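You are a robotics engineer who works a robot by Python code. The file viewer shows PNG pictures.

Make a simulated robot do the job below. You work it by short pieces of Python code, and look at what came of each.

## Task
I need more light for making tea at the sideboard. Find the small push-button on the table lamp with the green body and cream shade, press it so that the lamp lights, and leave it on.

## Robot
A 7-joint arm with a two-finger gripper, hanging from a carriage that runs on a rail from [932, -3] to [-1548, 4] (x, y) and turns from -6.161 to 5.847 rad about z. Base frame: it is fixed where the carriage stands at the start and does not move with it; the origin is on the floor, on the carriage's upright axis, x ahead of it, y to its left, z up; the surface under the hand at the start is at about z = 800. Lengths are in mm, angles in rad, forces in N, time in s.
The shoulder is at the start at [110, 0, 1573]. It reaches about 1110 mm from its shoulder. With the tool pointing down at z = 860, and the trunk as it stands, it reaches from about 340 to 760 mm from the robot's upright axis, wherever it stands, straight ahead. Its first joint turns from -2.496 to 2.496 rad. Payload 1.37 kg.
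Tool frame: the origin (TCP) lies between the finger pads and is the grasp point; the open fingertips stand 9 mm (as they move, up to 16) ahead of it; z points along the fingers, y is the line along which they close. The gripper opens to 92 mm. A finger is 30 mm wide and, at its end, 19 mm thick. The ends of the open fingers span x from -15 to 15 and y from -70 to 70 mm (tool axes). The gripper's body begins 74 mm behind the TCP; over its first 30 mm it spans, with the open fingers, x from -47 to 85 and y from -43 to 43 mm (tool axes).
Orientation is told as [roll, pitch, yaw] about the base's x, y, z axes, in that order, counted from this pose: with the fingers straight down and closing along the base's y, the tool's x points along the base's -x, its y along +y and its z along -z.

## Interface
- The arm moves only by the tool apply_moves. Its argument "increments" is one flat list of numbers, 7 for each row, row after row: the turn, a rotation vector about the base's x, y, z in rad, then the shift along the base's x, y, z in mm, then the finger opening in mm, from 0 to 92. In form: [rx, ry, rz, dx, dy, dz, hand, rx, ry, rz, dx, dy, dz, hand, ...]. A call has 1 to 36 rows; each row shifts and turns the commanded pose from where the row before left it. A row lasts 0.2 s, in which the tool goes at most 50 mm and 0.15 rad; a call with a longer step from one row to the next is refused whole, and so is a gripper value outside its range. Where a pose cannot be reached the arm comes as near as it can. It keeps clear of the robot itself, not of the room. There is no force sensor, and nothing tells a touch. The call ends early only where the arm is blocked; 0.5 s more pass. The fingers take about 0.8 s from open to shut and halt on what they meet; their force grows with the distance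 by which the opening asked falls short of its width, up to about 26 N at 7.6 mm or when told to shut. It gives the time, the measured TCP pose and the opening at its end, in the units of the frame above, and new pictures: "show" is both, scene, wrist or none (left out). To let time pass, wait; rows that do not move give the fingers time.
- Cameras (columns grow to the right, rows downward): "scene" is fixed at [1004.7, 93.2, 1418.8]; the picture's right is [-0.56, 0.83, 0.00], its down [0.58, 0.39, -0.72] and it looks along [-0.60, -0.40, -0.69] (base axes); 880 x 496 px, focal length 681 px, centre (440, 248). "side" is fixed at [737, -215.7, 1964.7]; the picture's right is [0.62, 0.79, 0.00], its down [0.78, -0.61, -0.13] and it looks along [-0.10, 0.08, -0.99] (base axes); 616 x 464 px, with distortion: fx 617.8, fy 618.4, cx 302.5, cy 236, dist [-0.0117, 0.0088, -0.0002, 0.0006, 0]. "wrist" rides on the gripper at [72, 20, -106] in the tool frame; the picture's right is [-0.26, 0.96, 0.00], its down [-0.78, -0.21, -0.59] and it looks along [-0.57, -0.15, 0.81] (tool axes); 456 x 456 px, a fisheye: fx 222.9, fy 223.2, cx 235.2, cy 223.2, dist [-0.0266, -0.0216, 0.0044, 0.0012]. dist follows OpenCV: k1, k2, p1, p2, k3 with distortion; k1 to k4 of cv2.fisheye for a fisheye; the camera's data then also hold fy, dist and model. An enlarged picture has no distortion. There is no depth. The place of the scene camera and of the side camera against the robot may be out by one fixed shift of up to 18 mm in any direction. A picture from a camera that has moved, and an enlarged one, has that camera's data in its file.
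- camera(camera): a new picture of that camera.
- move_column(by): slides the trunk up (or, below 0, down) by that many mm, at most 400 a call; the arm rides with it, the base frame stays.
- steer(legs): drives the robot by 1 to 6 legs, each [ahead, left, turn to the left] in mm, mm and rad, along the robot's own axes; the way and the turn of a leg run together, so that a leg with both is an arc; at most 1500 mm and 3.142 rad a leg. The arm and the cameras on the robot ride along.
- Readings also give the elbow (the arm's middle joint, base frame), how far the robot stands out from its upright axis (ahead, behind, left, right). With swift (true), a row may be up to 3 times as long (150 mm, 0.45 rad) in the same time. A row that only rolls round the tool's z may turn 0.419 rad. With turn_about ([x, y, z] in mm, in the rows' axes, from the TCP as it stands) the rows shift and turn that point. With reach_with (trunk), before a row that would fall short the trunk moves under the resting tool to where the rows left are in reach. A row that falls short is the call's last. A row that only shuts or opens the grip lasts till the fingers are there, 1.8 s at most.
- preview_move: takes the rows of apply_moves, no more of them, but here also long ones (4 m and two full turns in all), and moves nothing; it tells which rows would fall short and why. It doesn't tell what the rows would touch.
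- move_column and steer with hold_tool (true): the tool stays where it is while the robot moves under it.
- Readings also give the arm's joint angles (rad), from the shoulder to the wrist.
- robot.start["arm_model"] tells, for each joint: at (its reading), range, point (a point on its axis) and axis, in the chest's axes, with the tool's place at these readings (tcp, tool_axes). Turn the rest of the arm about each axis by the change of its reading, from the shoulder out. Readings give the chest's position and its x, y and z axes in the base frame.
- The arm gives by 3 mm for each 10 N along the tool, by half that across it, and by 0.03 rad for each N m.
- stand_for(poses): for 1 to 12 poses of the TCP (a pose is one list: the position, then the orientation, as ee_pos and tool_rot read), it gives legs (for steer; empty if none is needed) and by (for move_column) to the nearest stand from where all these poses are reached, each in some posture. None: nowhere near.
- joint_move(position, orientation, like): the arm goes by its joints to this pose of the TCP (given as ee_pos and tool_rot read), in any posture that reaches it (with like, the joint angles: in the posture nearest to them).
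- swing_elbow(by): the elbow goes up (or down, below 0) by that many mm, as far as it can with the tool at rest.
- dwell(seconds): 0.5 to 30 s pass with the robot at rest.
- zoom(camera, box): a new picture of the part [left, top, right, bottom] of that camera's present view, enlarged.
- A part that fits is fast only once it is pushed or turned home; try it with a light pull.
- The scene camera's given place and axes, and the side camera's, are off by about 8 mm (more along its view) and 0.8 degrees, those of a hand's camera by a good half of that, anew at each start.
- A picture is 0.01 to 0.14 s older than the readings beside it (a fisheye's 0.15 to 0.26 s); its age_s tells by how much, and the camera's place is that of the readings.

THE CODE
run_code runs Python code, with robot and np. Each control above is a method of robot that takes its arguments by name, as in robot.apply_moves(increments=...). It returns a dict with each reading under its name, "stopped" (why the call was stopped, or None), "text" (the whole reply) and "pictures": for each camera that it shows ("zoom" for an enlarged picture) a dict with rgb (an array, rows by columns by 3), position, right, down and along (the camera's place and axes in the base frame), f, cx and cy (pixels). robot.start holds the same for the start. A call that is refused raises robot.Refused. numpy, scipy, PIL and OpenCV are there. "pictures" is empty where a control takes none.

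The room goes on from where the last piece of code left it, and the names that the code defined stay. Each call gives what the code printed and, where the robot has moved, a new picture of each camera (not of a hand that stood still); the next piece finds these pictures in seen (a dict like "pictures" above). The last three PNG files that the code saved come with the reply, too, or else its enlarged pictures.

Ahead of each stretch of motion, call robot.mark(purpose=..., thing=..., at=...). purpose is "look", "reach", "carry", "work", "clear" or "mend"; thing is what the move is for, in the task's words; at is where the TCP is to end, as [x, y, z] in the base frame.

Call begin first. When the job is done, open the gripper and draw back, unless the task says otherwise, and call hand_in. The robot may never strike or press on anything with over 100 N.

Request:
begin()

```text
The code runs in /workdir/runs/start0.
clock: 0.0
ee_pos: [555.4, -194.1, 1024.2]
tool_rot: [0.0, 0.0, 0.0]
grip_width: 92.1
joint angles: [0.079, 0.14, 0.606, 0.45, 1.321, -0.686, 0.169]
elbow: [336.5, -231.7, 1246.1]
trunk travel left (down, up): [-405.0, 176.0]
robot x, y, heading: [-2.1, 2.2, 0.002]
stands out: [616.0, 140.0, 100.0, 302.0]
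chest position: [1.4, 0.1, 1487.6]
chest axes: [[1.0, 0.0, 0.0], [0.0, 1.0, 0.0], [0.0, 0.0, 1.0]]
at 0 s; pictures: scene, wrist, side
```

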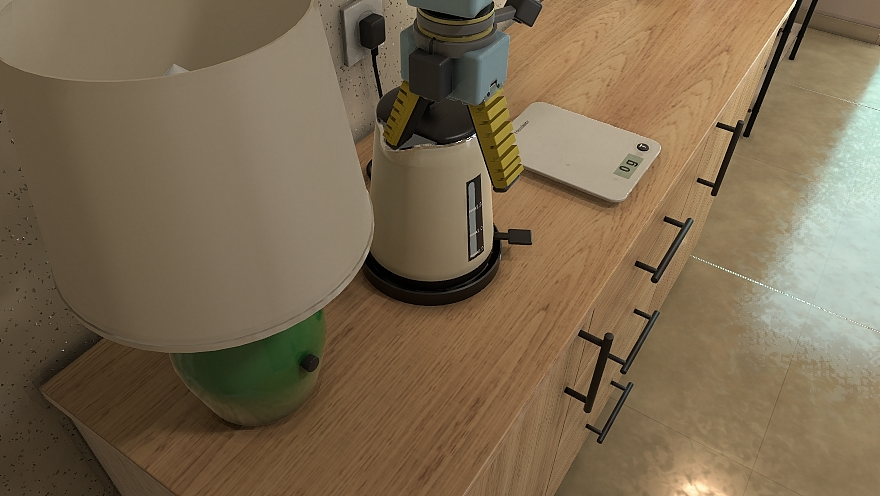

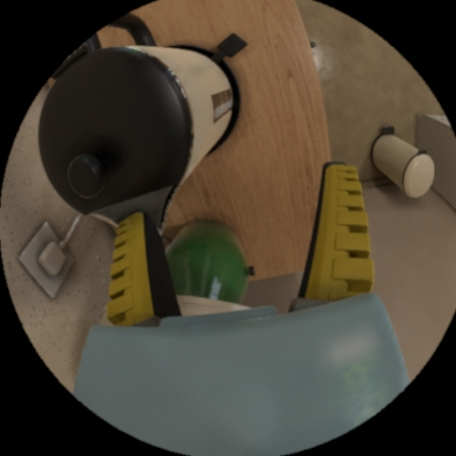

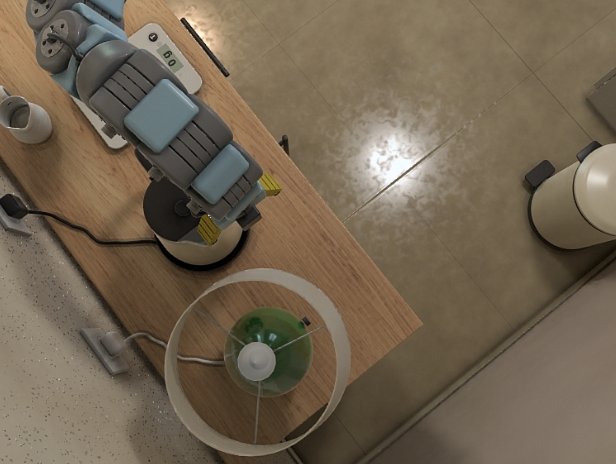

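```python
print(robot.start.keys())
for k,v in robot.start['pictures'].items():
    print(k,{a:b for a,b in v.items() if a!='rgb'})
print(robot.start['arm_model'])
z1=robot.zoom(camera='scene',box=[230,300,380,440])
z2=robot.zoom(camera='side',box=[215,280,345,410])
for z in (z1,z2):
    print({a:b for a,b in z['pictures']['zoom'].items() if a!='rgb'}, z['pictures']['zoom']['rgb'].shape)
```

```text
dict_keys(['stopped', 'text', 'clock', 'ee_pos', 'tool_rot', 'grip_width', 'joint angles', 'elbow', 'trunk travel left (down, up)', 'robot x, y, heading', 'stands out', 'chest position', 'chest axes', 'pictures', 'arm_model'])
scene {'position': array([1004.7,   93.2, 1418.8]), 'right': array([-0.5566,  0.8307,  0.    ]), 'down': array([ 0.5751,  0.3854, -0.7216]), 'along': array([-0.5995, -0.4017, -0.6923]), 'f': 681.4, 'cx': 440.0, 'cy': 248.0, 'age_s': 0.101}
wrist {'position': array([ 482.6, -174.9, 1130.6]), 'right': array([0.2627, 0.9649, 0.001 ]), 'down': array([ 0.78  , -0.213 ,  0.5886]), 'along': array([ 0.568 , -0.1539, -0.8085]), 'f': 222.9, 'cx': 235.2, 'cy': 223.2, 'fy': 223.2, 'dist': array([-0.0266, -0.0216,  0.0044,  0.0012]), 'model': 'fisheye', 'age_s': 0.23}
side {'position': array([ 737. , -215.7, 1964.7]), 'right': array([0.6193, 0.7852, 0.    ]), 'down': array([ 0.7784, -0.6139, -0.1314]), 'along': array([-0.1032,  0.0814, -0.9913]), 'f': 617.8, 'cx': 302.5, 'cy': 236.0, 'fy': 618.4, 'dist': array([-0.0117,  0.0088, -0.0002,  0.0006,  0.    ]), 'model': 'radial', 'age_s': 0.08}
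{'at': [0.07889, 0.1398, 0.60615, 0.45099, 1.32156, -0.68661, 0.16912], 'range': [[-2.46091, 2.46091], [-0.41888, 0.64577], [-0.62832, 0.62832], [-0.29671, 0.64577], [-2.86234, 2.86234], [-0.68068, 0.68068], [-3.00197, 3.00197]], 'point': [[110.0, 0.0, 85.0], [138.2, -2.2, -133.0], [185.6, -44.9, -246.5], [334.7, -232.0, -245.3], [394.0, -221.9, -213.2], [555.6, -194.3, -250.7], [555.6, -194.3, -310.7]], 'axis': [[0.0, 0.0, -1.0], [-0.2364, -2.9907, 0.0], [-1.8211, 0.144, -0.8141], [-1.6306, -1.2786, 3.4215], [0.8701, 0.1483, 0.4701], [0.5041, -2.9574, 0.0001], [0.0002, 0.0, -1.0]], 'slides': [False, False, False, False, False, False, False], 'tcp': [555.6, -194.3, -463.7], 'tool_axes': [[-1.0, 0.0003, -0.0002], [0.0003, 1.0, 0.0], [0.0002, 0.0, -1.0]]}
{'position': array([1004.7,   93.2, 1418.8]), 'right': array([-0.5566,  0.8307,  0.    ]), 'down': array([ 0.5751,  0.3854, -0.7216]), 'along': array([-0.5995, -0.4017, -0.6923]), 'f': 2414.0, 'cx': 918.3, 'cy': -184.2, 'age_s': 0.101} (496, 880, 3)
{'position': array([ 737. , -215.7, 1964.7]), 'right': array([0.6193, 0.7852, 0.    ]), 'down': array([ 0.7784, -0.6139, -0.1314]), 'along': array([-0.1032,  0.0814, -0.9913]), 'f': 2193.9, 'cx': 387.9, 'cy': -156.2, 'age_s': 0.08} (462, 616, 3)
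at 0 s; pictures: 002_zoom.png, 003_zoom.png
```

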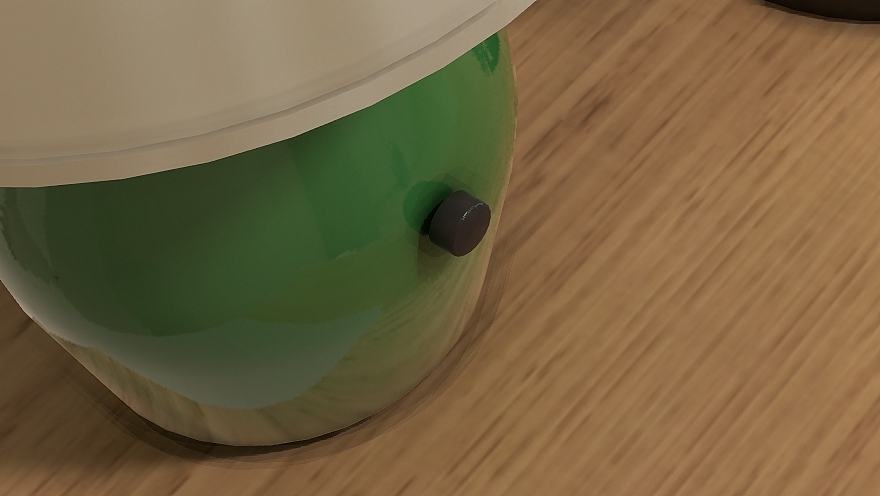

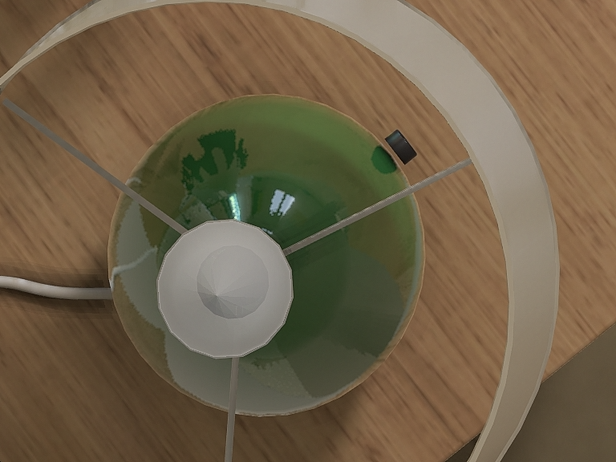

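```python
import cv2
from PIL import Image
def ray(c,u,v):
    f=c['f'];fy=c.get('fy',f)
    if c.get('model')=='fisheye':
        K=np.array([[f,0,c['cx']],[0,fy,c['cy']],[0,0,1]])
        x,y=cv2.fisheye.undistortPoints(np.array([[[u,v]]],float),K,np.array(c['dist'],float))[0,0]
    elif 'dist' in c:
        K=np.array([[f,0,c['cx']],[0,fy,c['cy']],[0,0,1]])
        x,y=cv2.undistortPoints(np.array([[[u,v]]],float),K,np.array(c['dist'],float))[0,0]
    else:
        x=(u-c['cx'])/f;y=(v-c['cy'])/fy
    d=np.array(c['along'])+x*np.array(c['right'])+y*np.array(c['down'])
    return np.array(c['position'],float),d/np.linalg.norm(d)
def tri(*rs):
    A=np.zeros((3,3));b=np.zeros(3)
    for p,d in rs:
        M=np.eye(3)-np.outer(d,d);A+=M;b+=M@p
    X=np.linalg.solve(A,b)
    return X,[np.linalg.norm((X-p)-((X-p)@d)*d) for p,d in rs]
def atz(r,z):
    p,d=r;return p+d*(z-p[2])/d[2]
def proj(c,X):
    X=np.array(X,float)-c['position']
    v=np.array([X@c['right'],X@c['down'],X@c['along']])
    f=c['f'];fy=c.get('fy',f)
    K=np.array([[f,0,c['cx']],[0,fy,c['cy']],[0,0,1]])
    if c.get('model')=='fisheye':
        return cv2.fisheye.projectPoints(v.reshape(1,1,3),np.zeros(3),np.zeros(3),K,np.array(c['dist'],float))[0][0,0]
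    return cv2.projectPoints(v.reshape(1,1,3),np.zeros(3),np.zeros(3),K,np.array(c.get('dist',np.zeros(5)),float))[0][0,0]
S=robot.start['pictures']
a=z1['pictures']['zoom'];b=z2['pictures']['zoom']
print('button face',tri(ray(a,472,230),ray(b,407,143)))
print('corner', tri(ray(S['scene'],41,389),ray(S['side'],238,460)))
print('bulb tip',tri(ray(S['scene'],175,64),ray(b,222,292)))
print('scale power',tri(ray(S['scene'],643,147),ray(S['side'],153,37)))
print('lever',tri(ray(S['scene'],520,236),ray(S['wrist'],232,46)))
print('button w/ wrist',tri(ray(a,472,230),ray(b,407,143),ray(S['wrist'],254,271)))
print(proj(S['wrist'],tri(ray(a,472,230),ray(b,407,143))[0]))
z3=robot.zoom(camera='wrist',box=[160,200,280,320])
z4=robot.zoom(camera='scene',box=[270,335,350,390])
z5=robot.zoom(camera='side',box=[270,290,345,350])
```

```text
button face (array([ 749.23551231, -213.77487816,  901.90092691]), [np.float64(4.456170134461375), np.float64(4.456170134461302)])
corner (array([ 879.536466  , -468.33771301,  824.15464493]), [np.float64(18.07074697628808), np.float64(18.070746976288373)])
bulb tip (array([ 746.86198442, -297.1625498 , 1183.04156591]), [np.float64(3.6124064182687428), np.float64(3.612406418268672)])
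scale power (array([ 135.76779449, -115.57133811,  825.24030388]), [np.float64(7.444152437154013), np.float64(7.444152437154039)])
lever (array([ 431.5633561 , -167.11475177,  843.9720731 ]), [np.float64(3.4364141538172555), np.float64(3.4364141538173407)])
button w/ wrist (array([ 747.55099115, -215.34842697,  895.95012314]), [np.float64(5.118633274844688), np.float64(4.746815133237635), np.float64(1.5837728283615222)])
[255.75489191 275.21614072]
at 0 s; pictures: 004_zoom.png, 005_zoom.png, 006_zoom.png
```

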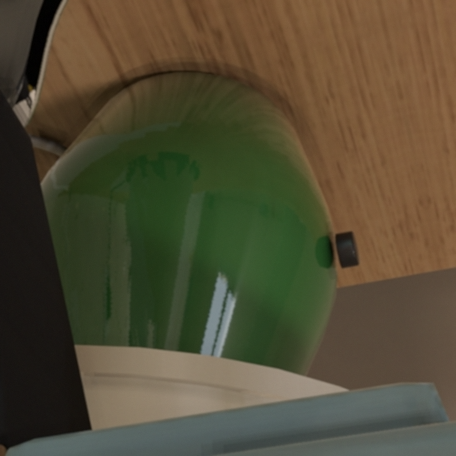

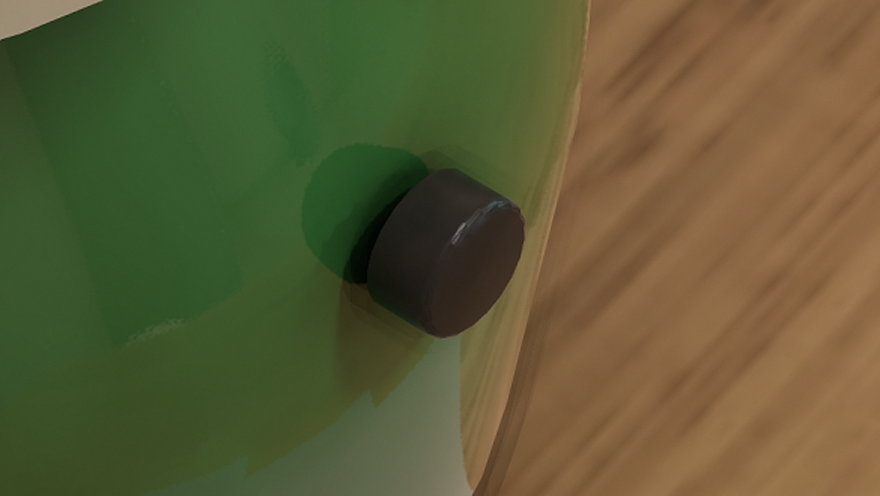

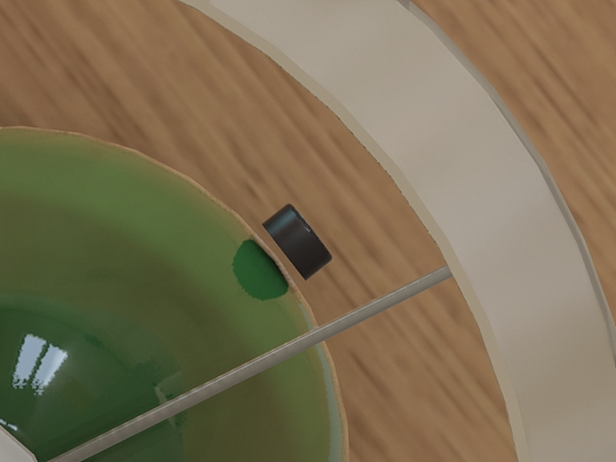

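```python
from scipy.optimize import least_squares
from scipy.spatial.transform import Rotation as Rot
sc=S['scene'];sd=S['side']
# lower rim of shade
ps=[(58,290),(75,316),(105,339),(150,351),(200,351),(250,342),(300,320),(340,292),(365,260),(374,228)]
pd=[(178,350),(180,380),(300,297),(330,330),(335,360),(325,390)]
for z in (980,1000,1020,1040,1060):
    P=np.array([atz(ray(sc,*p),z) for p in ps])
    r=least_squares(lambda q:np.hypot(P[:,0]-q[0],P[:,1]-q[1])-q[2],[750,-300,130])
    print(z,r.x.round(1),np.abs(r.fun).max().round(1))
for z in (900,):
    P=np.array([atz(ray(b,*p),z) for p in [(108,265),(265,95),(425,255),(265,416),(152,145),(380,368)]])
    r=least_squares(lambda q:np.hypot(P[:,0]-q[0],P[:,1]-q[1])-q[2],[750,-300,130]);print('body',r.x,r.fun)
c5=z5['pictures']['zoom']
for p in [(290,204),(332,258),(262,224),(305,279)]: print(atz(ray(c5,*p),900))
# kettle
print('knob',tri(ray(sd,181,208),ray(S['wrist'],86,176)))
# finger tips
print('tip +y',tri(ray(sd,275,184),ray(sc,508,184)), 'tip -y',tri(ray(sd,210,237),ray(sc,393,143)))
R0=np.diag([-1.,1,-1])
def rpy(R): return Rot.from_matrix(R@R0.T).as_euler('xyz')
def Rof(e): return Rot.from_euler('xyz',e).as_matrix()@R0
def mkR(zv,xv):
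    zv=np.array(zv,float);zv/=np.linalg.norm(zv);xv=np.array(xv,float);xv-=zv*(xv@zv);xv/=np.linalg.norm(xv)
    return np.c_[xv,np.cross(zv,xv),zv]
for tilt in (0,15,30,45):
  for yaw in (0,20):
    t=np.radians(tilt);y=np.radians(yaw)
    zv=[np.sin(y)*np.cos(t),-np.cos(y)*np.cos(t),-np.sin(t)]
    for nm,xv in (('camup',[0,0,1]),('cam-x',[-1,0,0])):
        R=mkR(zv,xv);e=rpy(R)
        poses=[list(np.array([748,-205,898.])+np.array([0,d,0]))+list(e) for d in (0,60)]
        try:
            r=robot.stand_for(poses=poses);print(tilt,yaw,nm,e.round(2),r['text'])
        except Exception as ex: print(ex)
```

```text
980 [ 720.1 -350.1  146.8] 0.8
1000 [ 733.1 -329.9  140.1] 0.8
1020 [ 746.  -309.7  133.4] 0.7
1040 [ 759.  -289.5  126.7] 0.7
1060 [ 772.  -269.3  120. ] 0.7
body [ 745.51660235 -296.24053226   75.7034085 ] [ 0.1275787  -0.15879673 -0.00591005 -0.29737531  0.07542446  0.25907891]
[ 737.933112  -210.5744372  900.       ]
[ 753.01213917 -210.62017182  900.        ]
[ 737.53942443 -218.17803774  900.        ]
[ 752.91995137 -218.17451136  900.        ]
knob (array([ 494.74657215, -257.52191261, 1042.87706299]), [np.float64(1.3974257648645696), np.float64(1.3974257648644992)])
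tip +y (array([ 552.52654727, -126.61895098, 1024.75689048]), [np.float64(6.059394869843681), np.float64(6.0593948698436435)]) tip -y (array([ 556.64694343, -255.86879178, 1022.77665701]), [np.float64(6.629664823965966), np.float64(6.629664823966104)])
solution.py:74: UserWarning: Gimbal lock detected. Setting third angle to zero since it is not possible to uniquely determine all angles.
0 0 camup [-1.57  1.57  0.  ] legs: []
by: -400.0
0 0 cam-x [-1.57  0.    0.  ] legs: []
by: -400.0
0 20 camup [-1.92  1.57  0.  ] legs: []
by: -300.0
0 20 cam-x [-1.57  0.    0.35] legs: []
by: -300.0
15 0 camup [0.   1.31 1.57] legs: []
by: -300.0
15 0 cam-x [-1.31  0.    0.  ] legs: []
by: -300.0
15 20 camup [0.   1.31 1.92] legs: []
by: -200.0
15 20 cam-x [-1.31 -0.09  0.32] legs: []
by: -200.0
30 0 camup [0.   1.05 1.57] legs: []
by: -300.0
30 0 cam-x [-1.05  0.    0.  ] legs: []
by: -300.0
30 20 camup [-0.    1.05  1.92] legs: []
by: -200.0
30 20 cam-x [-1.04 -0.16  0.26] legs: []
by: -200.0
45 0 camup [0.   0.79 1.57] legs: [[77.7, -0.2, 0.0]]
by: -100.0
45 0 cam-x [-0.79  0.    0.  ] legs: [[77.7, -0.2, 0.0]]
by: -100.0
45 20 camup [0.   0.79 1.92] legs: []
by: -200.0
45 20 cam-x [-0.77 -0.18  0.17] legs: []
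by: -200.0
at 0 s; pictures: scene, wrist, side
```

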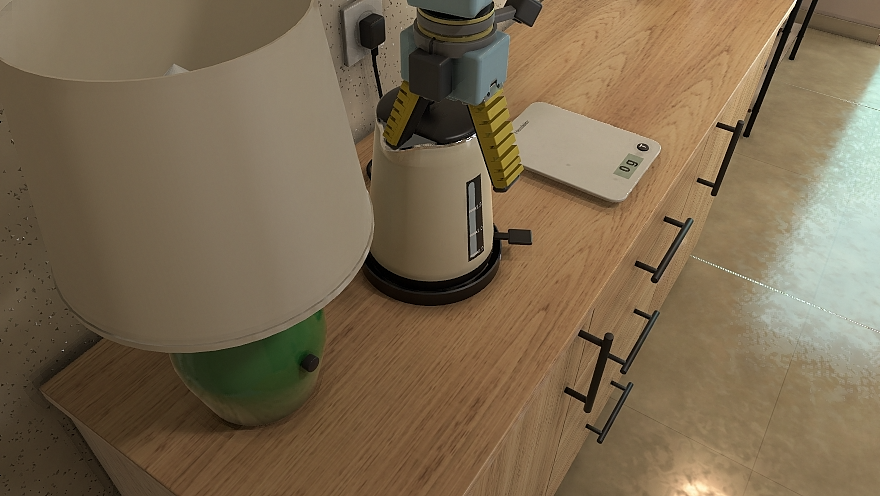

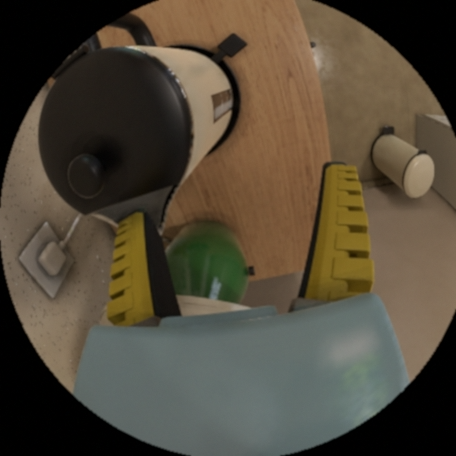

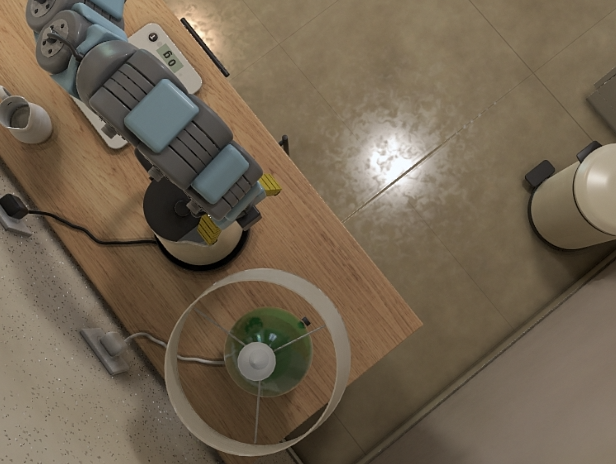

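```python
AM=robot.start['arm_model']
def fk(q,chest):
    T=np.eye(4);pts=[]
    for i in range(7):
        p=np.array(AM['point'][i]);ax=np.array(AM['axis'][i])
        pts.append((T@np.r_[p,1])[:3]+chest)
        R=Rot.from_rotvec(ax*(q[i]-AM['at'][i])).as_matrix()
        M=np.eye(4);M[:3,:3]=R;M[:3,3]=p-R@p
        T=T@M
    return (T@np.r_[AM['tcp'],1])[:3]+chest,T[:3,:3]@np.array(AM['tool_axes']).T,np.array(pts)
p0=np.array(robot.start['ee_pos'])
def ik(p,R,chest,q0):
    lo,hi=np.array(AM['range']).T
    def f(q):
        a,Rq,_=fk(q,chest)
        return np.r_[a-p,300*Rot.from_matrix(Rq@R.T).as_rotvec(),2*(q-q0)]
    r=least_squares(f,np.clip(q0,lo+1e-3,hi-1e-3),bounds=(lo,hi));return r.x,np.linalg.norm(r.fun[:6])
for tilt in (0,10,20):
  for nm in ('cam-x','camup'):
    t=np.radians(tilt)
    R=mkR([0,-np.cos(t),-np.sin(t)],[-1,0,0] if nm=='cam-x' else [0,0,1])
    rv=Rot.from_matrix(R@R0.T).as_rotvec()
    for tgt in ([745,-100,1100],[745,-100,1200]):
        r=robot.preview_move(increments=list(rv)+list(np.array(tgt)-p0)+[0])
        print(tilt,nm,tgt,r['text'])
    for dz in (-200,-300,-400):
        q=np.array(AM['at']);ch=np.array([1.4,0,1487.6+dz])
        q,e=ik(np.array([747,-205,898.]),R,ch,q)
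        print('   ',dz,q.round(2),round(e,1),fk(q,ch)[2][[3,5]].round(0).tolist())
print('spout',tri(ray(sc,384,147),ray(S['wrist'],125,225)))
print('front edge',[atz(ray(sd,*p),800).round() for p in [(423,324),(300,170),(165,0)]])
z6=robot.zoom(camera='scene',box=[340,50,560,210])
z7=robot.zoom(camera='side',box=[130,160,290,280])
```

```text
0 cam-x [745, -100, 1100] would fall short: row 1 (row 1: joint 3, 6 at its end (1 is at the shoulder); short by 212.0 mm and 1.484 rad; the last pose is in reach with the trunk moved by -50.0 mm; with reach_with the robot looks for a place from which the rows are in reach)
0 cam-x [745, -100, 1200] would fall short: row 1 (row 1: joint 3, 6 at its end (1 is at the shoulder); short by 264.0 mm and 1.501 rad; another posture of the arm reaches the last pose; with reach_with the robot looks for a place from which the rows are in reach)
    -200 [-0.27  0.24 -0.01  0.13 -1.48 -0.56  0.37] 81.4 [[453.0, 59.0, 1017.0], [655.0, 5.0, 937.0]]
    -300 [-0.25  0.29 -0.02  0.12 -1.52 -0.58  0.24] 55.2 [[470.0, 59.0, 967.0], [682.0, 6.0, 915.0]]
    -400 [-0.24  0.34 -0.02  0.11 -1.57 -0.59  0.09] 41.1 [[480.0, 59.0, 923.0], [697.0, 7.0, 903.0]]
0 camup [745, -100, 1100] would fall short: row 1 (row 1: joint 3, 6 at its end (1 is at the shoulder); short by 220.0 mm and 2.042 rad; the last pose is in reach with the trunk moved by -50.0 mm; with reach_with the robot looks for a place from which the rows are in reach)
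0 camup [745, -100, 1200] would fall short: row 1 (row 1: joint 3, 6 at its end (1 is at the shoulder); short by 270.0 mm and 2.042 rad; another posture of the arm reaches the last pose; with reach_with the robot looks for a place from which the rows are in reach)
    -200 [-0.27  0.24 -0.01  0.12 -1.48 -0.56 -1.2 ] 81.4 [[453.0, 59.0, 1017.0], [655.0, 5.0, 937.0]]
    -300 [-0.25  0.29 -0.02  0.12 -1.52 -0.58 -1.33] 55.2 [[470.0, 59.0, 967.0], [682.0, 6.0, 915.0]]
    -400 [-0.24  0.34 -0.02  0.11 -1.57 -0.59 -1.48] 41.1 [[480.0, 59.0, 923.0], [697.0, 7.0, 903.0]]
10 cam-x [745, -100, 1100] would fall short: row 1 (row 1: joint 3, 6 at its end (1 is at the shoulder); short by 212.0 mm and 1.326 rad; another posture of the arm reaches the last pose; with reach_with the robot looks for a place from which the rows are in reach)
10 cam-x [745, -100, 1200] would fall short: row 1 (row 1: joint 3, 6 at its end (1 is at the shoulder); short by 264.0 mm and 1.344 rad; another posture of the arm reaches the last pose; with reach_with the robot looks for a place from which the rows are in reach)
    -200 [-0.28  0.25  0.01  0.15 -1.31 -0.55  0.27] 69.8 [[461.0, 56.0, 1033.0], [667.0, 1.0, 964.0]]
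    -300 [-0.26  0.31  0.    0.14 -1.36 -0.57  0.13] 48.0 [[476.0, 57.0, 986.0], [689.0, 3.0, 947.0]]
    -400 [-0.25  0.36 -0.01  0.13 -1.41 -0.59 -0.01] 38.9 [[482.0, 58.0, 944.0], [699.0, 4.0, 937.0]]
10 camup [745, -100, 1100] would fall short: row 1 (row 1: joint 3, 6 at its end (1 is at the shoulder); short by 220.0 mm and 1.955 rad; another posture of the arm reaches the last pose; with reach_with the robot looks for a place from which the rows are in reach)
10 camup [745, -100, 1200] would fall short: row 1 (row 1: joint 3, 6 at its end (1 is at the shoulder); short by 270.0 mm and 1.955 rad; another posture of the arm reaches the last pose; with reach_with the robot looks for a place from which the rows are in reach)
    -200 [-0.28  0.25  0.01  0.15 -1.31 -0.55 -1.3 ] 69.8 [[461.0, 56.0, 1033.0], [667.0, 1.0, 964.0]]
    -300 [-0.26  0.31  0.    0.14 -1.36 -0.57 -1.44] 48.0 [[476.0, 57.0, 986.0], [689.0, 3.0, 947.0]]
    -400 [-0.25  0.36 -0.01  0.13 -1.41 -0.59 -1.58] 38.9 [[482.0, 58.0, 944.0], [699.0, 4.0, 937.0]]
20 cam-x [745, -100, 1100] would fall short: row 1 (row 1: joint 3, 6 at its end (1 is at the shoulder); short by 211.0 mm and 1.134 rad; another posture of the arm reaches the last pose; with reach_with the robot looks for a place from which the rows are in reach)
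20 cam-x [745, -100, 1200] would fall short: row 1 (row 1: joint 3, 6 at its end (1 is at the shoulder); short by 264.0 mm and 1.169 rad; another posture of the arm reaches the last pose; with reach_with the robot looks for a place from which the rows are in reach)
    -200 [-0.28  0.27  0.04  0.17 -1.13 -0.55  0.15] 59.5 [[468.0, 49.0, 1049.0], [678.0, -8.0, 992.0]]
    -300 [-0.26  0.33  0.02  0.16 -1.19 -0.57  0.03] 42.1 [[481.0, 50.0, 1005.0], [696.0, -6.0, 978.0]]
    -400 [-0.25  0.38  0.01  0.15 -1.24 -0.59 -0.11] 37.9 [[483.0, 51.0, 965.0], [701.0, -5.0, 970.0]]
20 camup [745, -100, 1100] would fall short: row 1 (row 1: joint 3, 6 at its end (1 is at the shoulder); short by 220.0 mm and 1.868 rad; another posture of the arm reaches the last pose; with reach_with the robot looks for a place from which the rows are in reach)
20 camup [745, -100, 1200] would fall short: row 1 (row 1: joint 3, 6 at its end (1 is at the shoulder); short by 269.0 mm and 1.868 rad; another posture of the arm reaches the last pose; with reach_with the robot looks for a place from which the rows are in reach)
    -200 [-0.28  0.27  0.04  0.17 -1.13 -0.55 -1.42] 59.5 [[468.0, 49.0, 1049.0], [677.0, -8.0, 992.0]]
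    -300 [-0.26  0.33  0.02  0.16 -1.19 -0.57 -1.54] 42.1 [[481.0, 50.0, 1006.0], [696.0, -6.0, 978.0]]
    -400 [-0.25  0.38  0.01  0.15 -1.25 -0.59 -1.68] 37.9 [[483.0, 51.0, 965.0], [701.0, -5.0, 970.0]]
spout (array([ 550.7252783 , -281.7902149 , 1003.36756691]), [np.float64(0.6664171924748098), np.float64(0.6664171924749566)])
front edge [array([885., -46., 800.]), array([512., -44., 800.]), array([ 70., -41., 800.])]
at 0 s; pictures: scene, wrist, side, 036_zoom.png, 037_zoom.png
```

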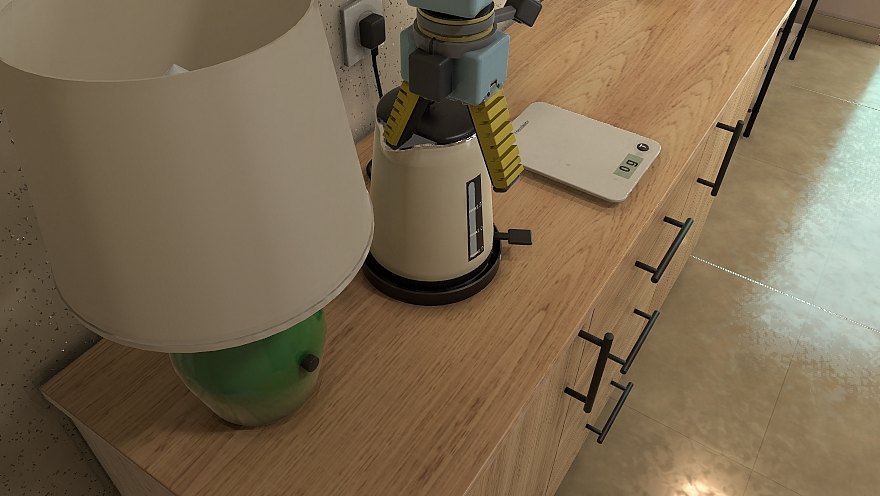

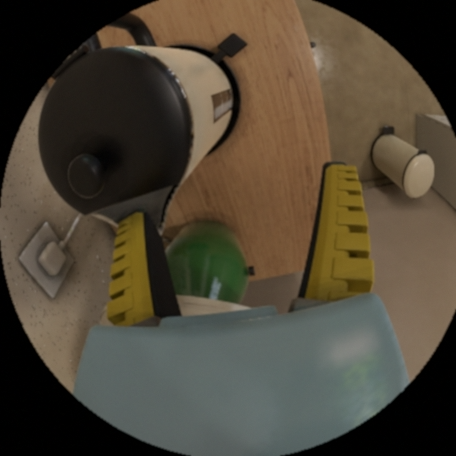

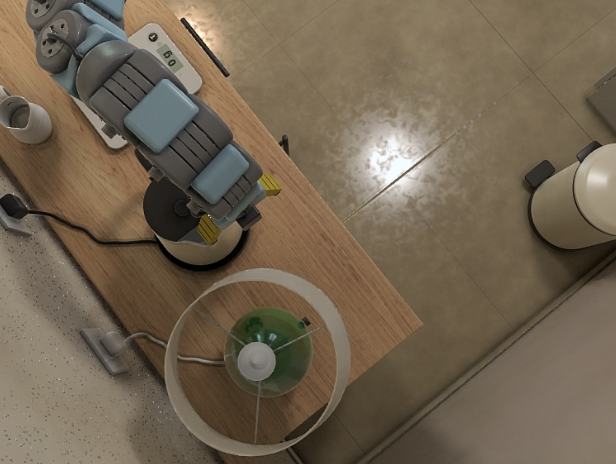

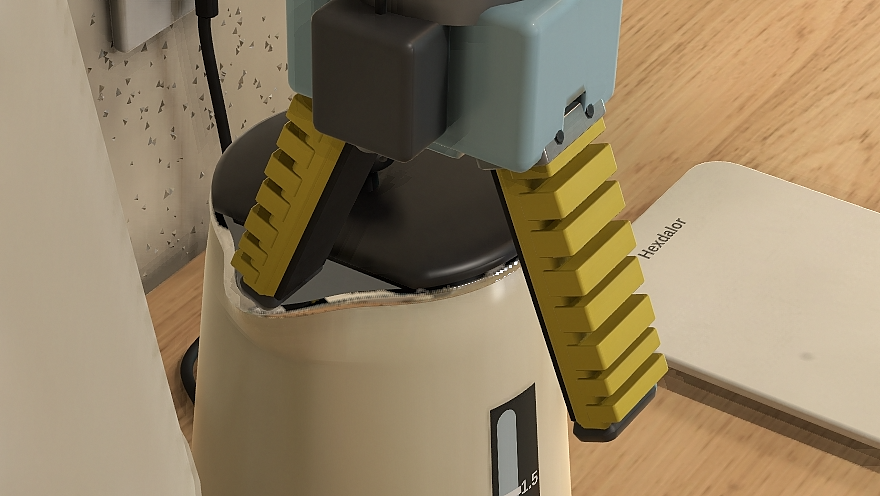

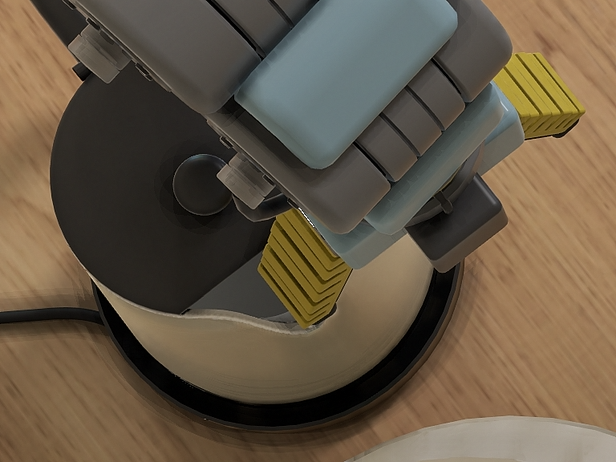

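```python
np.set_printoptions(suppress=True,linewidth=160)
lo,hi=np.array(AM['range']).T
rng=np.random.default_rng(0)
t=np.radians(10)
R=mkR([0,-np.cos(t),-np.sin(t)],[-1,0,0])
for dx,dz in ((0,-400),(150,-200),(150,-300),(250,-100),(250,-200),(350,-100),(350,-200),(450,-100),(450,0)):
    ch=np.array([1.4+dx,0,1487.6+dz]);sol=[]
    for i in range(12):
        q,e=ik(np.array([747,-205,898.]),R,ch,rng.uniform(lo,hi)*0.7)
        sol.append((e,q))
    sol.sort(key=lambda s:s[0])
    print(dx,dz)
    for e,q in sol[:4]: print('   ',round(e,1),q.round(2),fk(q,ch)[2][[1,2,3,5]].round(0).tolist())
print(fk(np.zeros(7),np.zeros(3)))
```

```text
0 -400
    37.7 [-0.26  0.36  0.28  0.06  1.94  0.39 -3.  ] [[139.0, 7.0, 955.0], [255.0, -2.0, 897.0], [483.0, -44.0, 958.0], [701.0, 4.0, 936.0]]
    37.7 [-0.26  0.36  0.28  0.06  1.94  0.39 -3.  ] [[139.0, 7.0, 955.0], [255.0, -2.0, 897.0], [483.0, -44.0, 958.0], [701.0, 4.0, 936.0]]
    37.7 [-0.26  0.36  0.28  0.06  1.94  0.39 -3.  ] [[139.0, 7.0, 955.0], [255.0, -2.0, 897.0], [483.0, -44.0, 958.0], [701.0, 4.0, 936.0]]
    38.9 [-0.25  0.36 -0.01  0.13 -1.41 -0.59 -0.01] [[139.0, 7.0, 955.0], [255.0, -3.0, 897.0], [482.0, 58.0, 944.0], [699.0, 4.0, 937.0]]
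150 -200
    0.0 [ 0.16  0.31 -0.3  -0.06 -1.43 -0.64  0.9 ] [[289.0, -4.0, 1155.0], [382.0, -59.0, 1081.0], [609.0, 12.0, 1111.0], [747.0, 5.0, 935.0]]
    0.0 [-0.45  0.32  0.09 -0.07 -1.17 -0.52  0.87] [[287.0, 12.0, 1155.0], [395.0, 21.0, 1083.0], [623.0, 92.0, 1100.0], [747.0, 5.0, 935.0]]
    0.0 [-0.03  0.33  0.11 -0.11  1.59  0.41 -2.13] [[290.0, 1.0, 1155.0], [395.0, -34.0, 1087.0], [630.0, -68.0, 1112.0], [747.0, 5.0, 935.0]]
    0.0 [-1.1   0.04  0.63  0.15 -0.08 -0.56  0.21] [[274.0, 25.0, 1155.0], [316.0, 22.0, 1031.0], [545.0, 81.0, 993.0], [747.0, 5.0, 935.0]]
150 -300
    0.0 [-0.3   0.43 -0.01 -0.15 -1.22 -0.54  0.92] [[288.0, 8.0, 1055.0], [414.0, 6.0, 1019.0], [625.0, 73.0, 1110.0], [747.0, 5.0, 935.0]]
    0.0 [-1.01  0.27  0.52  0.01 -0.77 -0.46  0.31] [[276.0, 24.0, 1055.0], [357.0, 79.0, 969.0], [585.0, 139.0, 1012.0], [747.0, 5.0, 935.0]]
    0.0 [-0.04  0.16 -0.32  0.35 -2.06 -0.59 -0.32] [[290.0, 1.0, 1055.0], [348.0, -35.0, 944.0], [545.0, 86.0, 881.0], [747.0, 5.0, 935.0]]
    0.0 [-0.37  0.14  0.06  0.43 -1.48 -0.66 -0.52] [[288.0, 10.0, 1055.0], [348.0, -8.0, 940.0], [553.0, 45.0, 830.0], [747.0, 5.0, 935.0]]
250 -100
    0.0 [-0.24  0.26 -0.08 -0.13 -1.22 -0.53  1.36] [[389.0, 7.0, 1255.0], [484.0, -10.0, 1167.0], [706.0, 75.0, 1144.0], [747.0, 5.0, 935.0]]
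    0.0 [ 0.18  0.25 -0.01 -0.13  1.44  0.46 -1.8 ] [[389.0, -5.0, 1255.0], [465.0, -59.0, 1163.0], [698.0, -100.0, 1127.0], [747.0, 5.0, 935.0]]
    0.0 [ 0.04  0.   -0.37  0.32 -2.13 -0.56  0.22] [[390.0, -1.0, 1255.0], [390.0, -40.0, 1130.0], [545.0, 82.0, 995.0], [747.0, 5.0, 935.0]]
    0.0 [-0.21  0.   -0.19  0.38 -1.77 -0.59  0.06] [[389.0, 6.0, 1255.0], [399.0, -32.0, 1130.0], [533.0, 68.0, 959.0], [747.0, 5.0, 935.0]]
250 -200
    0.0 [-2.19 -0.29  0.61 -0.13  1.09 -0.55 -0.17] [[345.0, 23.0, 1155.0], [432.0, -32.0, 1075.0], [548.0, 106.0, 918.0], [747.0, 5.0, 935.0]]
    0.0 [0.14 0.03 0.04 0.45 1.85 0.5  2.83] [[389.0, -4.0, 1155.0], [394.0, -44.0, 1031.0], [555.0, -80.0, 857.0], [747.0, 5.0, 935.0]]
    0.0 [-0.01  0.36  0.12 -0.25  1.39  0.42 -1.65] [[390.0, 0.0, 1155.0], [500.0, -37.0, 1096.0], [731.0, -79.0, 1142.0], [747.0, 5.0, 935.0]]
    0.0 [ 0.09  0.36 -0.3  -0.21 -1.16 -0.59  1.4 ] [[390.0, -3.0, 1155.0], [495.0, -51.0, 1095.0], [710.0, 35.0, 1154.0], [747.0, 5.0, 935.0]]
350 -100
    0.0 [ 0.4   0.22 -0.09 -0.21  1.28  0.52 -1.46] [[487.0, -11.0, 1255.0], [544.0, -77.0, 1157.0], [769.0, -138.0, 1107.0], [747.0, 5.0, 935.0]]
    0.0 [-1.52  0.03  0.46 -0.11  0.04 -0.34  0.62] [[463.0, 28.0, 1255.0], [502.0, 37.0, 1131.0], [659.0, 187.0, 1031.0], [747.0, 5.0, 935.0]]
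    0.0 [ 0.62  0.19 -0.19 -0.17  1.17  0.57 -1.63] [[484.0, -16.0, 1255.0], [517.0, -87.0, 1150.0], [736.0, -160.0, 1087.0], [747.0, 5.0, 935.0]]
    0.0 [-1.24  0.11  0.35 -0.14 -0.42 -0.32  1.02] [[471.0, 27.0, 1255.0], [521.0, 52.0, 1137.0], [696.0, 190.0, 1051.0], [747.0, 5.0, 935.0]]
350 -200
    0.0 [-1.36  0.14  0.51 -0.2  -0.47 -0.26  0.83] [[467.0, 28.0, 1155.0], [516.0, 70.0, 1042.0], [708.0, 211.0, 1015.0], [747.0, 5.0, 935.0]]
    0.0 [ 1.02  0.19 -0.42 -0.18  1.05  0.66 -1.93] [[476.0, -24.0, 1155.0], [479.0, -102.0, 1051.0], [700.0, -193.0, 1029.0], [747.0, 5.0, 935.0]]
    0.0 [-0.52 -0.07 -0.1   0.6  -1.85 -0.65 -0.56] [[486.0, 14.0, 1155.0], [483.0, -32.0, 1033.0], [559.0, 54.0, 823.0], [747.0, 5.0, 935.0]]
    0.0 [ 1.21  0.13 -0.51 -0.13  0.73  0.67 -2.28] [[471.0, -26.0, 1155.0], [451.0, -83.0, 1039.0], [662.0, -191.0, 1002.0], [747.0, 5.0, 935.0]]
450 -100
    0.0 [-1.89 -0.02  0.42 -0.22  0.53 -0.28  0.36] [[553.0, 27.0, 1255.0], [592.0, 32.0, 1131.0], [680.0, 210.0, 997.0], [747.0, 5.0, 935.0]]
    0.0 [-1.73  0.01  0.39 -0.21  0.31 -0.26  0.58] [[557.0, 28.0, 1255.0], [594.0, 39.0, 1130.0], [699.0, 213.0, 1004.0], [747.0, 5.0, 935.0]]
    0.0 [-0.75 -0.2  -0.21  0.59 -1.78 -0.68 -0.04] [[582.0, 19.0, 1255.0], [557.0, -58.0, 1153.0], [523.0, 16.0, 927.0], [747.0, 5.0, 935.0]]
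    0.0 [ 0.86  0.13 -0.2  -0.23  0.97  0.65 -1.41] [[580.0, -22.0, 1255.0], [581.0, -83.0, 1140.0], [768.0, -193.0, 1039.0], [747.0, 5.0, 935.0]]
450 0
    0.0 [ 0.53  0.1  -0.06 -0.13  1.08  0.54 -1.41] [[586.0, -14.0, 1355.0], [597.0, -65.0, 1235.0], [777.0, -144.0, 1100.0], [747.0, 5.0, 935.0]]
    0.0 [-1.83 -0.04  0.29 -0.1   0.43 -0.37  0.82] [[554.0, 27.0, 1355.0], [596.0, 22.0, 1231.0], [662.0, 172.0, 1057.0], [747.0, 5.0, 935.0]]
    0.0 [ 0.78 -0.27 -0.6   0.51 -0.22  0.15 -2.11] [[582.0, -20.0, 1355.0], [490.0, 16.0, 1269.0], [651.0, 101.0, 1114.0], [747.0, 5.0, 935.0]]
    0.0 [ 0.21  0.12 -0.29 -0.19 -1.42 -0.64  1.97] [[589.0, -6.0, 1355.0], [622.0, -53.0, 1238.0], [833.0, 8.0, 1142.0], [747.0, 5.0, 935.0]]
(array([ 177.70452584,  -38.91668851, -852.14169732]), array([[-1.00000003,  0.00000926, -0.00026428],
       [ 0.00000928,  1.00000004, -0.00009742],
       [ 0.00026428, -0.00009748, -0.99999998]]), array([[ 110.        ,    0.        ,   85.        ],
       [ 138.28567032,    0.02923355, -133.        ],
       [ 138.29740752,  -38.80290648, -257.27535863],
       [ 287.98902939,  -38.87740021, -443.90620494],
       [ 287.98581052,  -38.94053546, -512.08909138],
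       [ 177.8032462 ,  -38.89794513, -639.14172105],
       [ 177.7755602 ,  -38.90177409, -699.14171454]]))
at 0 s; pictures: none, as the robot has not moved
```

```python
def rows_to(pA,RA,pB,RB,n,g):
    rv=Rot.from_matrix(RB@RA.T).as_rotvec()
    out=[]
    for i in range(n): out+=list(rv/n)+list((np.array(pB)-pA)/n)+[g]
    return out
for tilt in (10,20):
  t=np.radians(tilt)
  R=mkR([0,-np.cos(t),-np.sin(t)],[-1,0,0])
  for dx,dz in ((150,-200),(200,-150),(250,-100),(300,-100),(350,-100),(350,-50),(400,0)):
    tgt=np.array([747-dx,-110,910-dz])
    rows=[0,0,0,0,20,10,60]+rows_to(p0+[0,20,10],R0,tgt,R,12,0)
    r=robot.preview_move(increments=rows)
    print(tilt,dx,dz,r['text'][:420])
print(r.keys())
```

```text
10 150 -200 would fall short: row 2, 3, 4, 5, 6, 7, 8, 9, 10, 11, 12, 13 (row 2: joint 3, 6 at its end (1 is at the shoulder); short by 9.0 mm and 0.105 rad; another posture of the arm reaches the last pose; with reach_with the robot looks for a place from which the rows are in reach)
10 200 -150 would fall short: row 2, 3, 4, 5, 6, 7, 8, 9, 10, 11, 12, 13 (row 2: joint 3, 6 at its end (1 is at the shoulder); short by 4.0 mm and 0.07 rad; another posture of the arm reaches the last pose; with reach_with the robot looks for a place from which the rows are in reach)
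10 250 -100 would fall short: row 2, 3, 4, 5, 6, 7, 8, 9, 10, 11, 12, 13 (row 2: joint 3, 6 at its end (1 is at the shoulder); short by 4.0 mm and 0.07 rad; another posture of the arm reaches the last pose; with reach_with the robot looks for a place from which the rows are in reach)
10 300 -100 would fall short: row 2, 3, 4, 5, 6, 7, 8, 9, 10, 11, 12, 13 (row 2: joint 3, 6 at its end (1 is at the shoulder); short by 5.0 mm and 0.07 rad; another posture of the arm reaches the last pose; with reach_with the robot looks for a place from which the rows are in reach)
10 350 -100 would fall short: row 2, 3, 4, 5, 6, 7, 8, 9, 10, 11, 12, 13 (row 2: joint 3, 6 at its end (1 is at the shoulder); short by 7.0 mm and 0.07 rad; another posture of the arm reaches the last pose; with reach_with the robot looks for a place from which the rows are in reach)
10 350 -50 would fall short: row 2, 3, 4, 5, 6, 7, 8, 9, 10, 11, 12, 13 (row 2: joint 3, 6 at its end (1 is at the shoulder); short by 7.0 mm and 0.052 rad; another posture of the arm reaches the last pose; with reach_with the robot looks for a place from which the rows are in reach)
10 400 0 would fall short: row 3, 4, 5, 6, 7, 8, 9, 10, 11, 12, 13 (row 3: joint 3, 6 at its end (1 is at the shoulder); short by 20.0 mm and 0.122 rad; another posture of the arm reaches the last pose; with reach_with the robot looks for a place from which the rows are in reach)
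20 150 -200 would fall short: row 2, 3, 4, 5, 6, 7, 8, 9, 10, 11, 12, 13 (row 2: joint 3, 6 at its end (1 is at the shoulder); short by 9.0 mm and 0.087 rad; another posture of the arm reaches the last pose; with reach_with the robot looks for a place from which the rows are in reach)
20 200 -150 would fall short: row 2, 3, 4, 5, 6, 7, 8, 9, 10, 11, 12, 13 (row 2: joint 3, 6 at its end (1 is at the shoulder); short by 4.0 mm and 0.052 rad; another posture of the arm reaches the last pose; with reach_with the robot looks for a place from which the rows are in reach)
20 250 -100 would fall short: row 2, 3, 4, 5, 6, 7, 8, 9, 10, 11, 12, 13 (row 2: joint 3, 6 at its end (1 is at the shoulder); short by 4.0 mm and 0.052 rad; another posture of the arm reaches the last pose; with reach_with the robot looks for a place from which the rows are in reach)
20 300 -100 would fall short: row 2, 3, 4, 5, 6, 7, 8, 9, 10, 11, 12, 13 (row 2: joint 3, 6 at its end (1 is at the shoulder); short by 5.0 mm and 0.052 rad; another posture of the arm reaches the last pose; with reach_with the robot looks for a place from which the rows are in reach)
20 350 -100 would fall short: row 2, 3, 4, 5, 6, 7, 8, 9, 10, 11, 12, 13 (row 2: joint 3, 6 at its end (1 is at the shoulder); short by 7.0 mm and 0.052 rad; another posture of the arm reaches the last pose; with reach_with the robot looks for a place from which the rows are in reach)
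20 350 -50 would fall short: row 3, 4, 5, 6, 7, 8, 9, 10, 11, 12, 13 (row 3: joint 3, 6 at its end (1 is at the shoulder); short by 15.0 mm and 0.105 rad; another posture of the arm reaches the last pose; with reach_with the robot looks for a place from which the rows are in reach)
20 400 0 would fall short: row 3, 4, 5, 6, 7, 8, 9, 10, 11, 12, 13 (row 3: joint 3, 6 at its end (1 is at the shoulder); short by 10.0 mm and 0.052 rad; another posture of the arm reaches the last pose; with reach_with the robot looks for a place from which the rows are in reach)
dict_keys(['stopped', 'text', 'would fall short', 'pictures'])
at 0 s; pictures: scene, wrist, side
```

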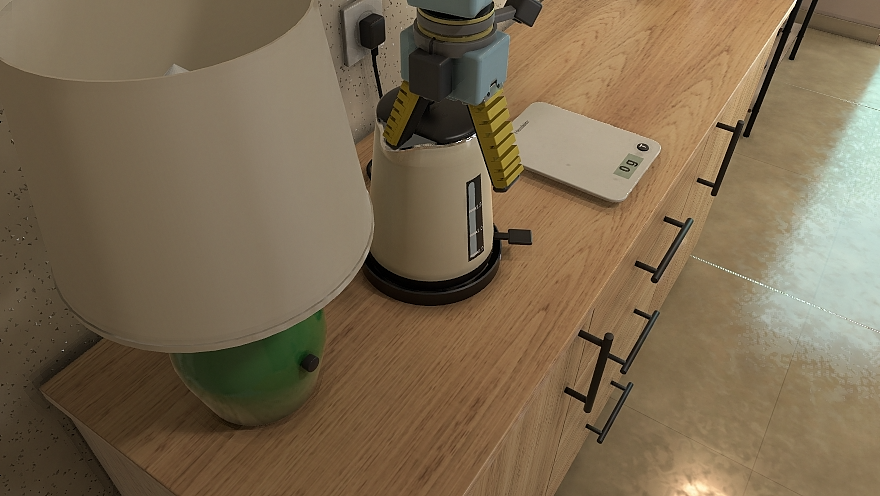

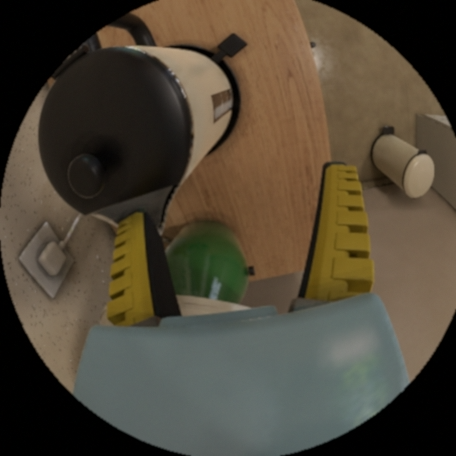

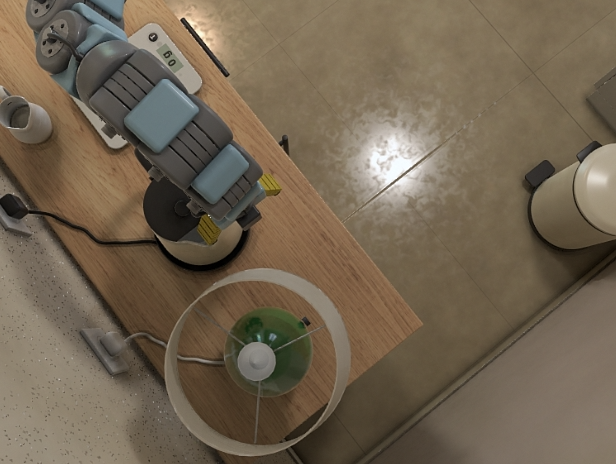

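```python
qs=np.array(AM['at']);ch0=np.array([1.4,0.1,1487.6])
def hand_pts(p,R,open_=False):
    L=[]
    w=70 if open_ else 20
    for x in(-15,15):
        for y in(-w,w): L.append([x,y,16])
    for x in(-47,85):
        for y in(-43,43):
            L+= [[x,y,-74],[x,y,-104]]
    L+=[[95,20,-106],[95,20,-135]]
    return p+np.array(L)@R.T
def cyl_d(P,c,r,z0,z1):
    dr=np.hypot(P[:,0]-c[0],P[:,1]-c[1])-r
    dz=np.maximum(z0-P[:,2],P[:,2]-z1)
    return np.where((dr>0)&(dz>0),np.hypot(dr,dz),np.maximum(dr,dz))
def clear(q,ch,open_=False):
    p,R,J=fk(q,ch)
    H=hand_pts(p,R,open_)
    A=np.vstack([np.linspace(J[i],J[i+1],6) for i in range(6)]+[np.linspace(J[6],p-R[:,2]*104,4)])
    out=[]
    for c,r,z0,z1 in (((495,-262),75,800,1008),((495,-258),18,800,1048),((748,-300),135,1020,1260)):
        out.append(min(cyl_d(H,c,r,z0,z1).min(),cyl_d(A,c,r,z0,z1).min()-60))
    return np.array(out)
t=np.radians(10);Rp=mkR([0,-np.cos(t),-np.sin(t)],[-1,0,0])
for dx,dz in ((200,-150),(250,-100),(250,-150),(300,-100)):
  for q0 in ([-1.1,0.1,0.5,0,-0.2,-0.45,0.4],[-0.8,0.2,0.3,0,-0.6,-0.45,0.7],[-0.4,0.26,0,-0.1,-1.1,-0.5,1.2]):
    tgt=np.array([747-dx,-110,912-dz])
    q,e=ik(tgt,Rp,ch0,np.array(q0))
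    q2,e2=ik(tgt+[0,-100,-12],Rp,ch0,q)
    path=[qs+(q-qs)*s for s in np.linspace(0,1,11)]
    print(dx,dz,q.round(2),round(e,1),'press',q2.round(2),round(e2,1),'elbow',(fk(q2,ch0)[2][3]+[dx,0,dz]).round())
    print('    ',[fk(a,ch0)[0].round().astype(int).tolist() for a in path[1::2]], np.min([clear(a,ch0,True) for a in path[1:]],0).round())
```

```text
200 -150 [-1.3   0.12  0.51  0.04 -0.29 -0.53  0.45] 0.0 press [-1.15  0.08  0.53  0.04 -0.24 -0.47  0.42] 0.0 elbow [ 587.  125. 1032.]
     [[589, -187, 1009], [619, -170, 976], [610, -155, 955], [580, -144, 968], [554, -127, 1022]] [-2. 43. -8.]
200 -150 [-1.01  0.24  0.31 -0.03 -0.74 -0.51  0.75] 0.0 press [-0.9   0.2   0.36 -0.02 -0.73 -0.44  0.71] 0.0 elbow [ 625.  134. 1068.]
     [[598, -202, 1017], [629, -205, 986], [602, -191, 959], [554, -171, 970], [536, -140, 1027]] [-22.  27. -32.]
200 -150 [-0.43  0.32 -0.06 -0.09 -1.06 -0.58  1.11] 0.0 press [-0.4   0.3   0.04 -0.11 -1.17 -0.5   1.13] 0.0 elbow [ 668.   91. 1126.]
     [[592, -214, 1013], [594, -219, 960], [531, -184, 921], [470, -159, 948], [497, -142, 1023]] [-50.   3. -43.]
250 -100 [-1.37  0.11  0.46  0.   -0.24 -0.5   0.61] 0.0 press [-1.23  0.06  0.48  0.   -0.19 -0.44  0.58] 0.0 elbow [ 613.  139. 1051.]
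     [[590, -180, 1004], [615, -151, 955], [590, -130, 917], [542, -123, 919], [505, -120, 971]] [-1. 43. -1.]
250 -100 [-1.06  0.21  0.28 -0.05 -0.64 -0.48  0.91] 0.0 press [-0.96  0.15  0.33 -0.04 -0.64 -0.42  0.86] 0.0 elbow [ 650.  144. 1078.]
     [[597, -196, 1010], [621, -187, 963], [582, -168, 921], [519, -151, 925], [489, -132, 978]] [-25.  29. -21.]
250 -100 [-0.45  0.28 -0.08 -0.11 -1.02 -0.57  1.28] 0.0 press [-0.44  0.25  0.04 -0.13 -1.14 -0.48  1.31] 0.0 elbow [ 701.  101. 1132.]
     [[590, -211, 1007], [582, -210, 940], [504, -171, 893], [430, -148, 916], [449, -139, 983]] [-59.  -6. -36.]
250 -150 [-1.42  0.14  0.51 -0.04 -0.28 -0.47  0.54] 0.0 press [-1.26  0.09  0.53 -0.04 -0.24 -0.4   0.51] 0.0 elbow [ 623.  158. 1035.]
     [[594, -185, 1008], [625, -163, 969], [604, -144, 943], [554, -135, 956], [510, -123, 1017]] [  2.  44. -10.]
250 -150 [-1.12  0.25  0.34 -0.1  -0.69 -0.46  0.9 ] 0.0 press [-1.01  0.19  0.39 -0.09 -0.69 -0.38  0.86] 0.0 elbow [ 660.  160. 1068.]
     [[601, -200, 1015], [630, -198, 979], [589, -179, 946], [523, -159, 960], [491, -135, 1024]] [-30.  24. -29.]
250 -150 [-0.47  0.33 -0.07 -0.16 -0.98 -0.55  1.32] 0.0 press [-0.44  0.3   0.04 -0.18 -1.16 -0.47  1.39] 0.0 elbow [ 715.  107. 1131.]
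     [[594, -211, 1012], [591, -206, 951], [511, -158, 909], [430, -133, 943], [447, -133, 1024]] [-47.   6. -41.]
300 -100 [-1.47  0.12  0.45 -0.07 -0.21 -0.45  0.7 ] 0.0 press [-1.33  0.06  0.46 -0.06 -0.16 -0.38  0.67] 0.0 elbow [ 646.  166. 1047.]
     [[594, -176, 1002], [618, -139, 946], [580, -113, 901], [513, -109, 903], [460, -114, 964]] [ 3. 45.  1.]
300 -100 [-1.16  0.2   0.29 -0.11 -0.59 -0.44  1.03] 0.0 press [-1.07  0.14  0.34 -0.1  -0.59 -0.36  1.  ] 0.0 elbow [ 681.  167. 1071.]
     [[599, -192, 1008], [621, -175, 953], [568, -150, 904], [487, -136, 910], [444, -126, 973]] [-13.  40. -19.]
300 -100 [-0.49  0.28 -0.09 -0.16 -0.94 -0.54  1.48] 0.0 press [-0.5   0.25  0.04 -0.18 -1.12 -0.45  1.54] 0.0 elbow [ 743.  120. 1126.]
     [[591, -207, 1005], [578, -196, 929], [484, -146, 879], [390, -125, 910], [400, -130, 983]] [-39.  15. -33.]
at 0 s; pictures: none, as the robot has not moved
```

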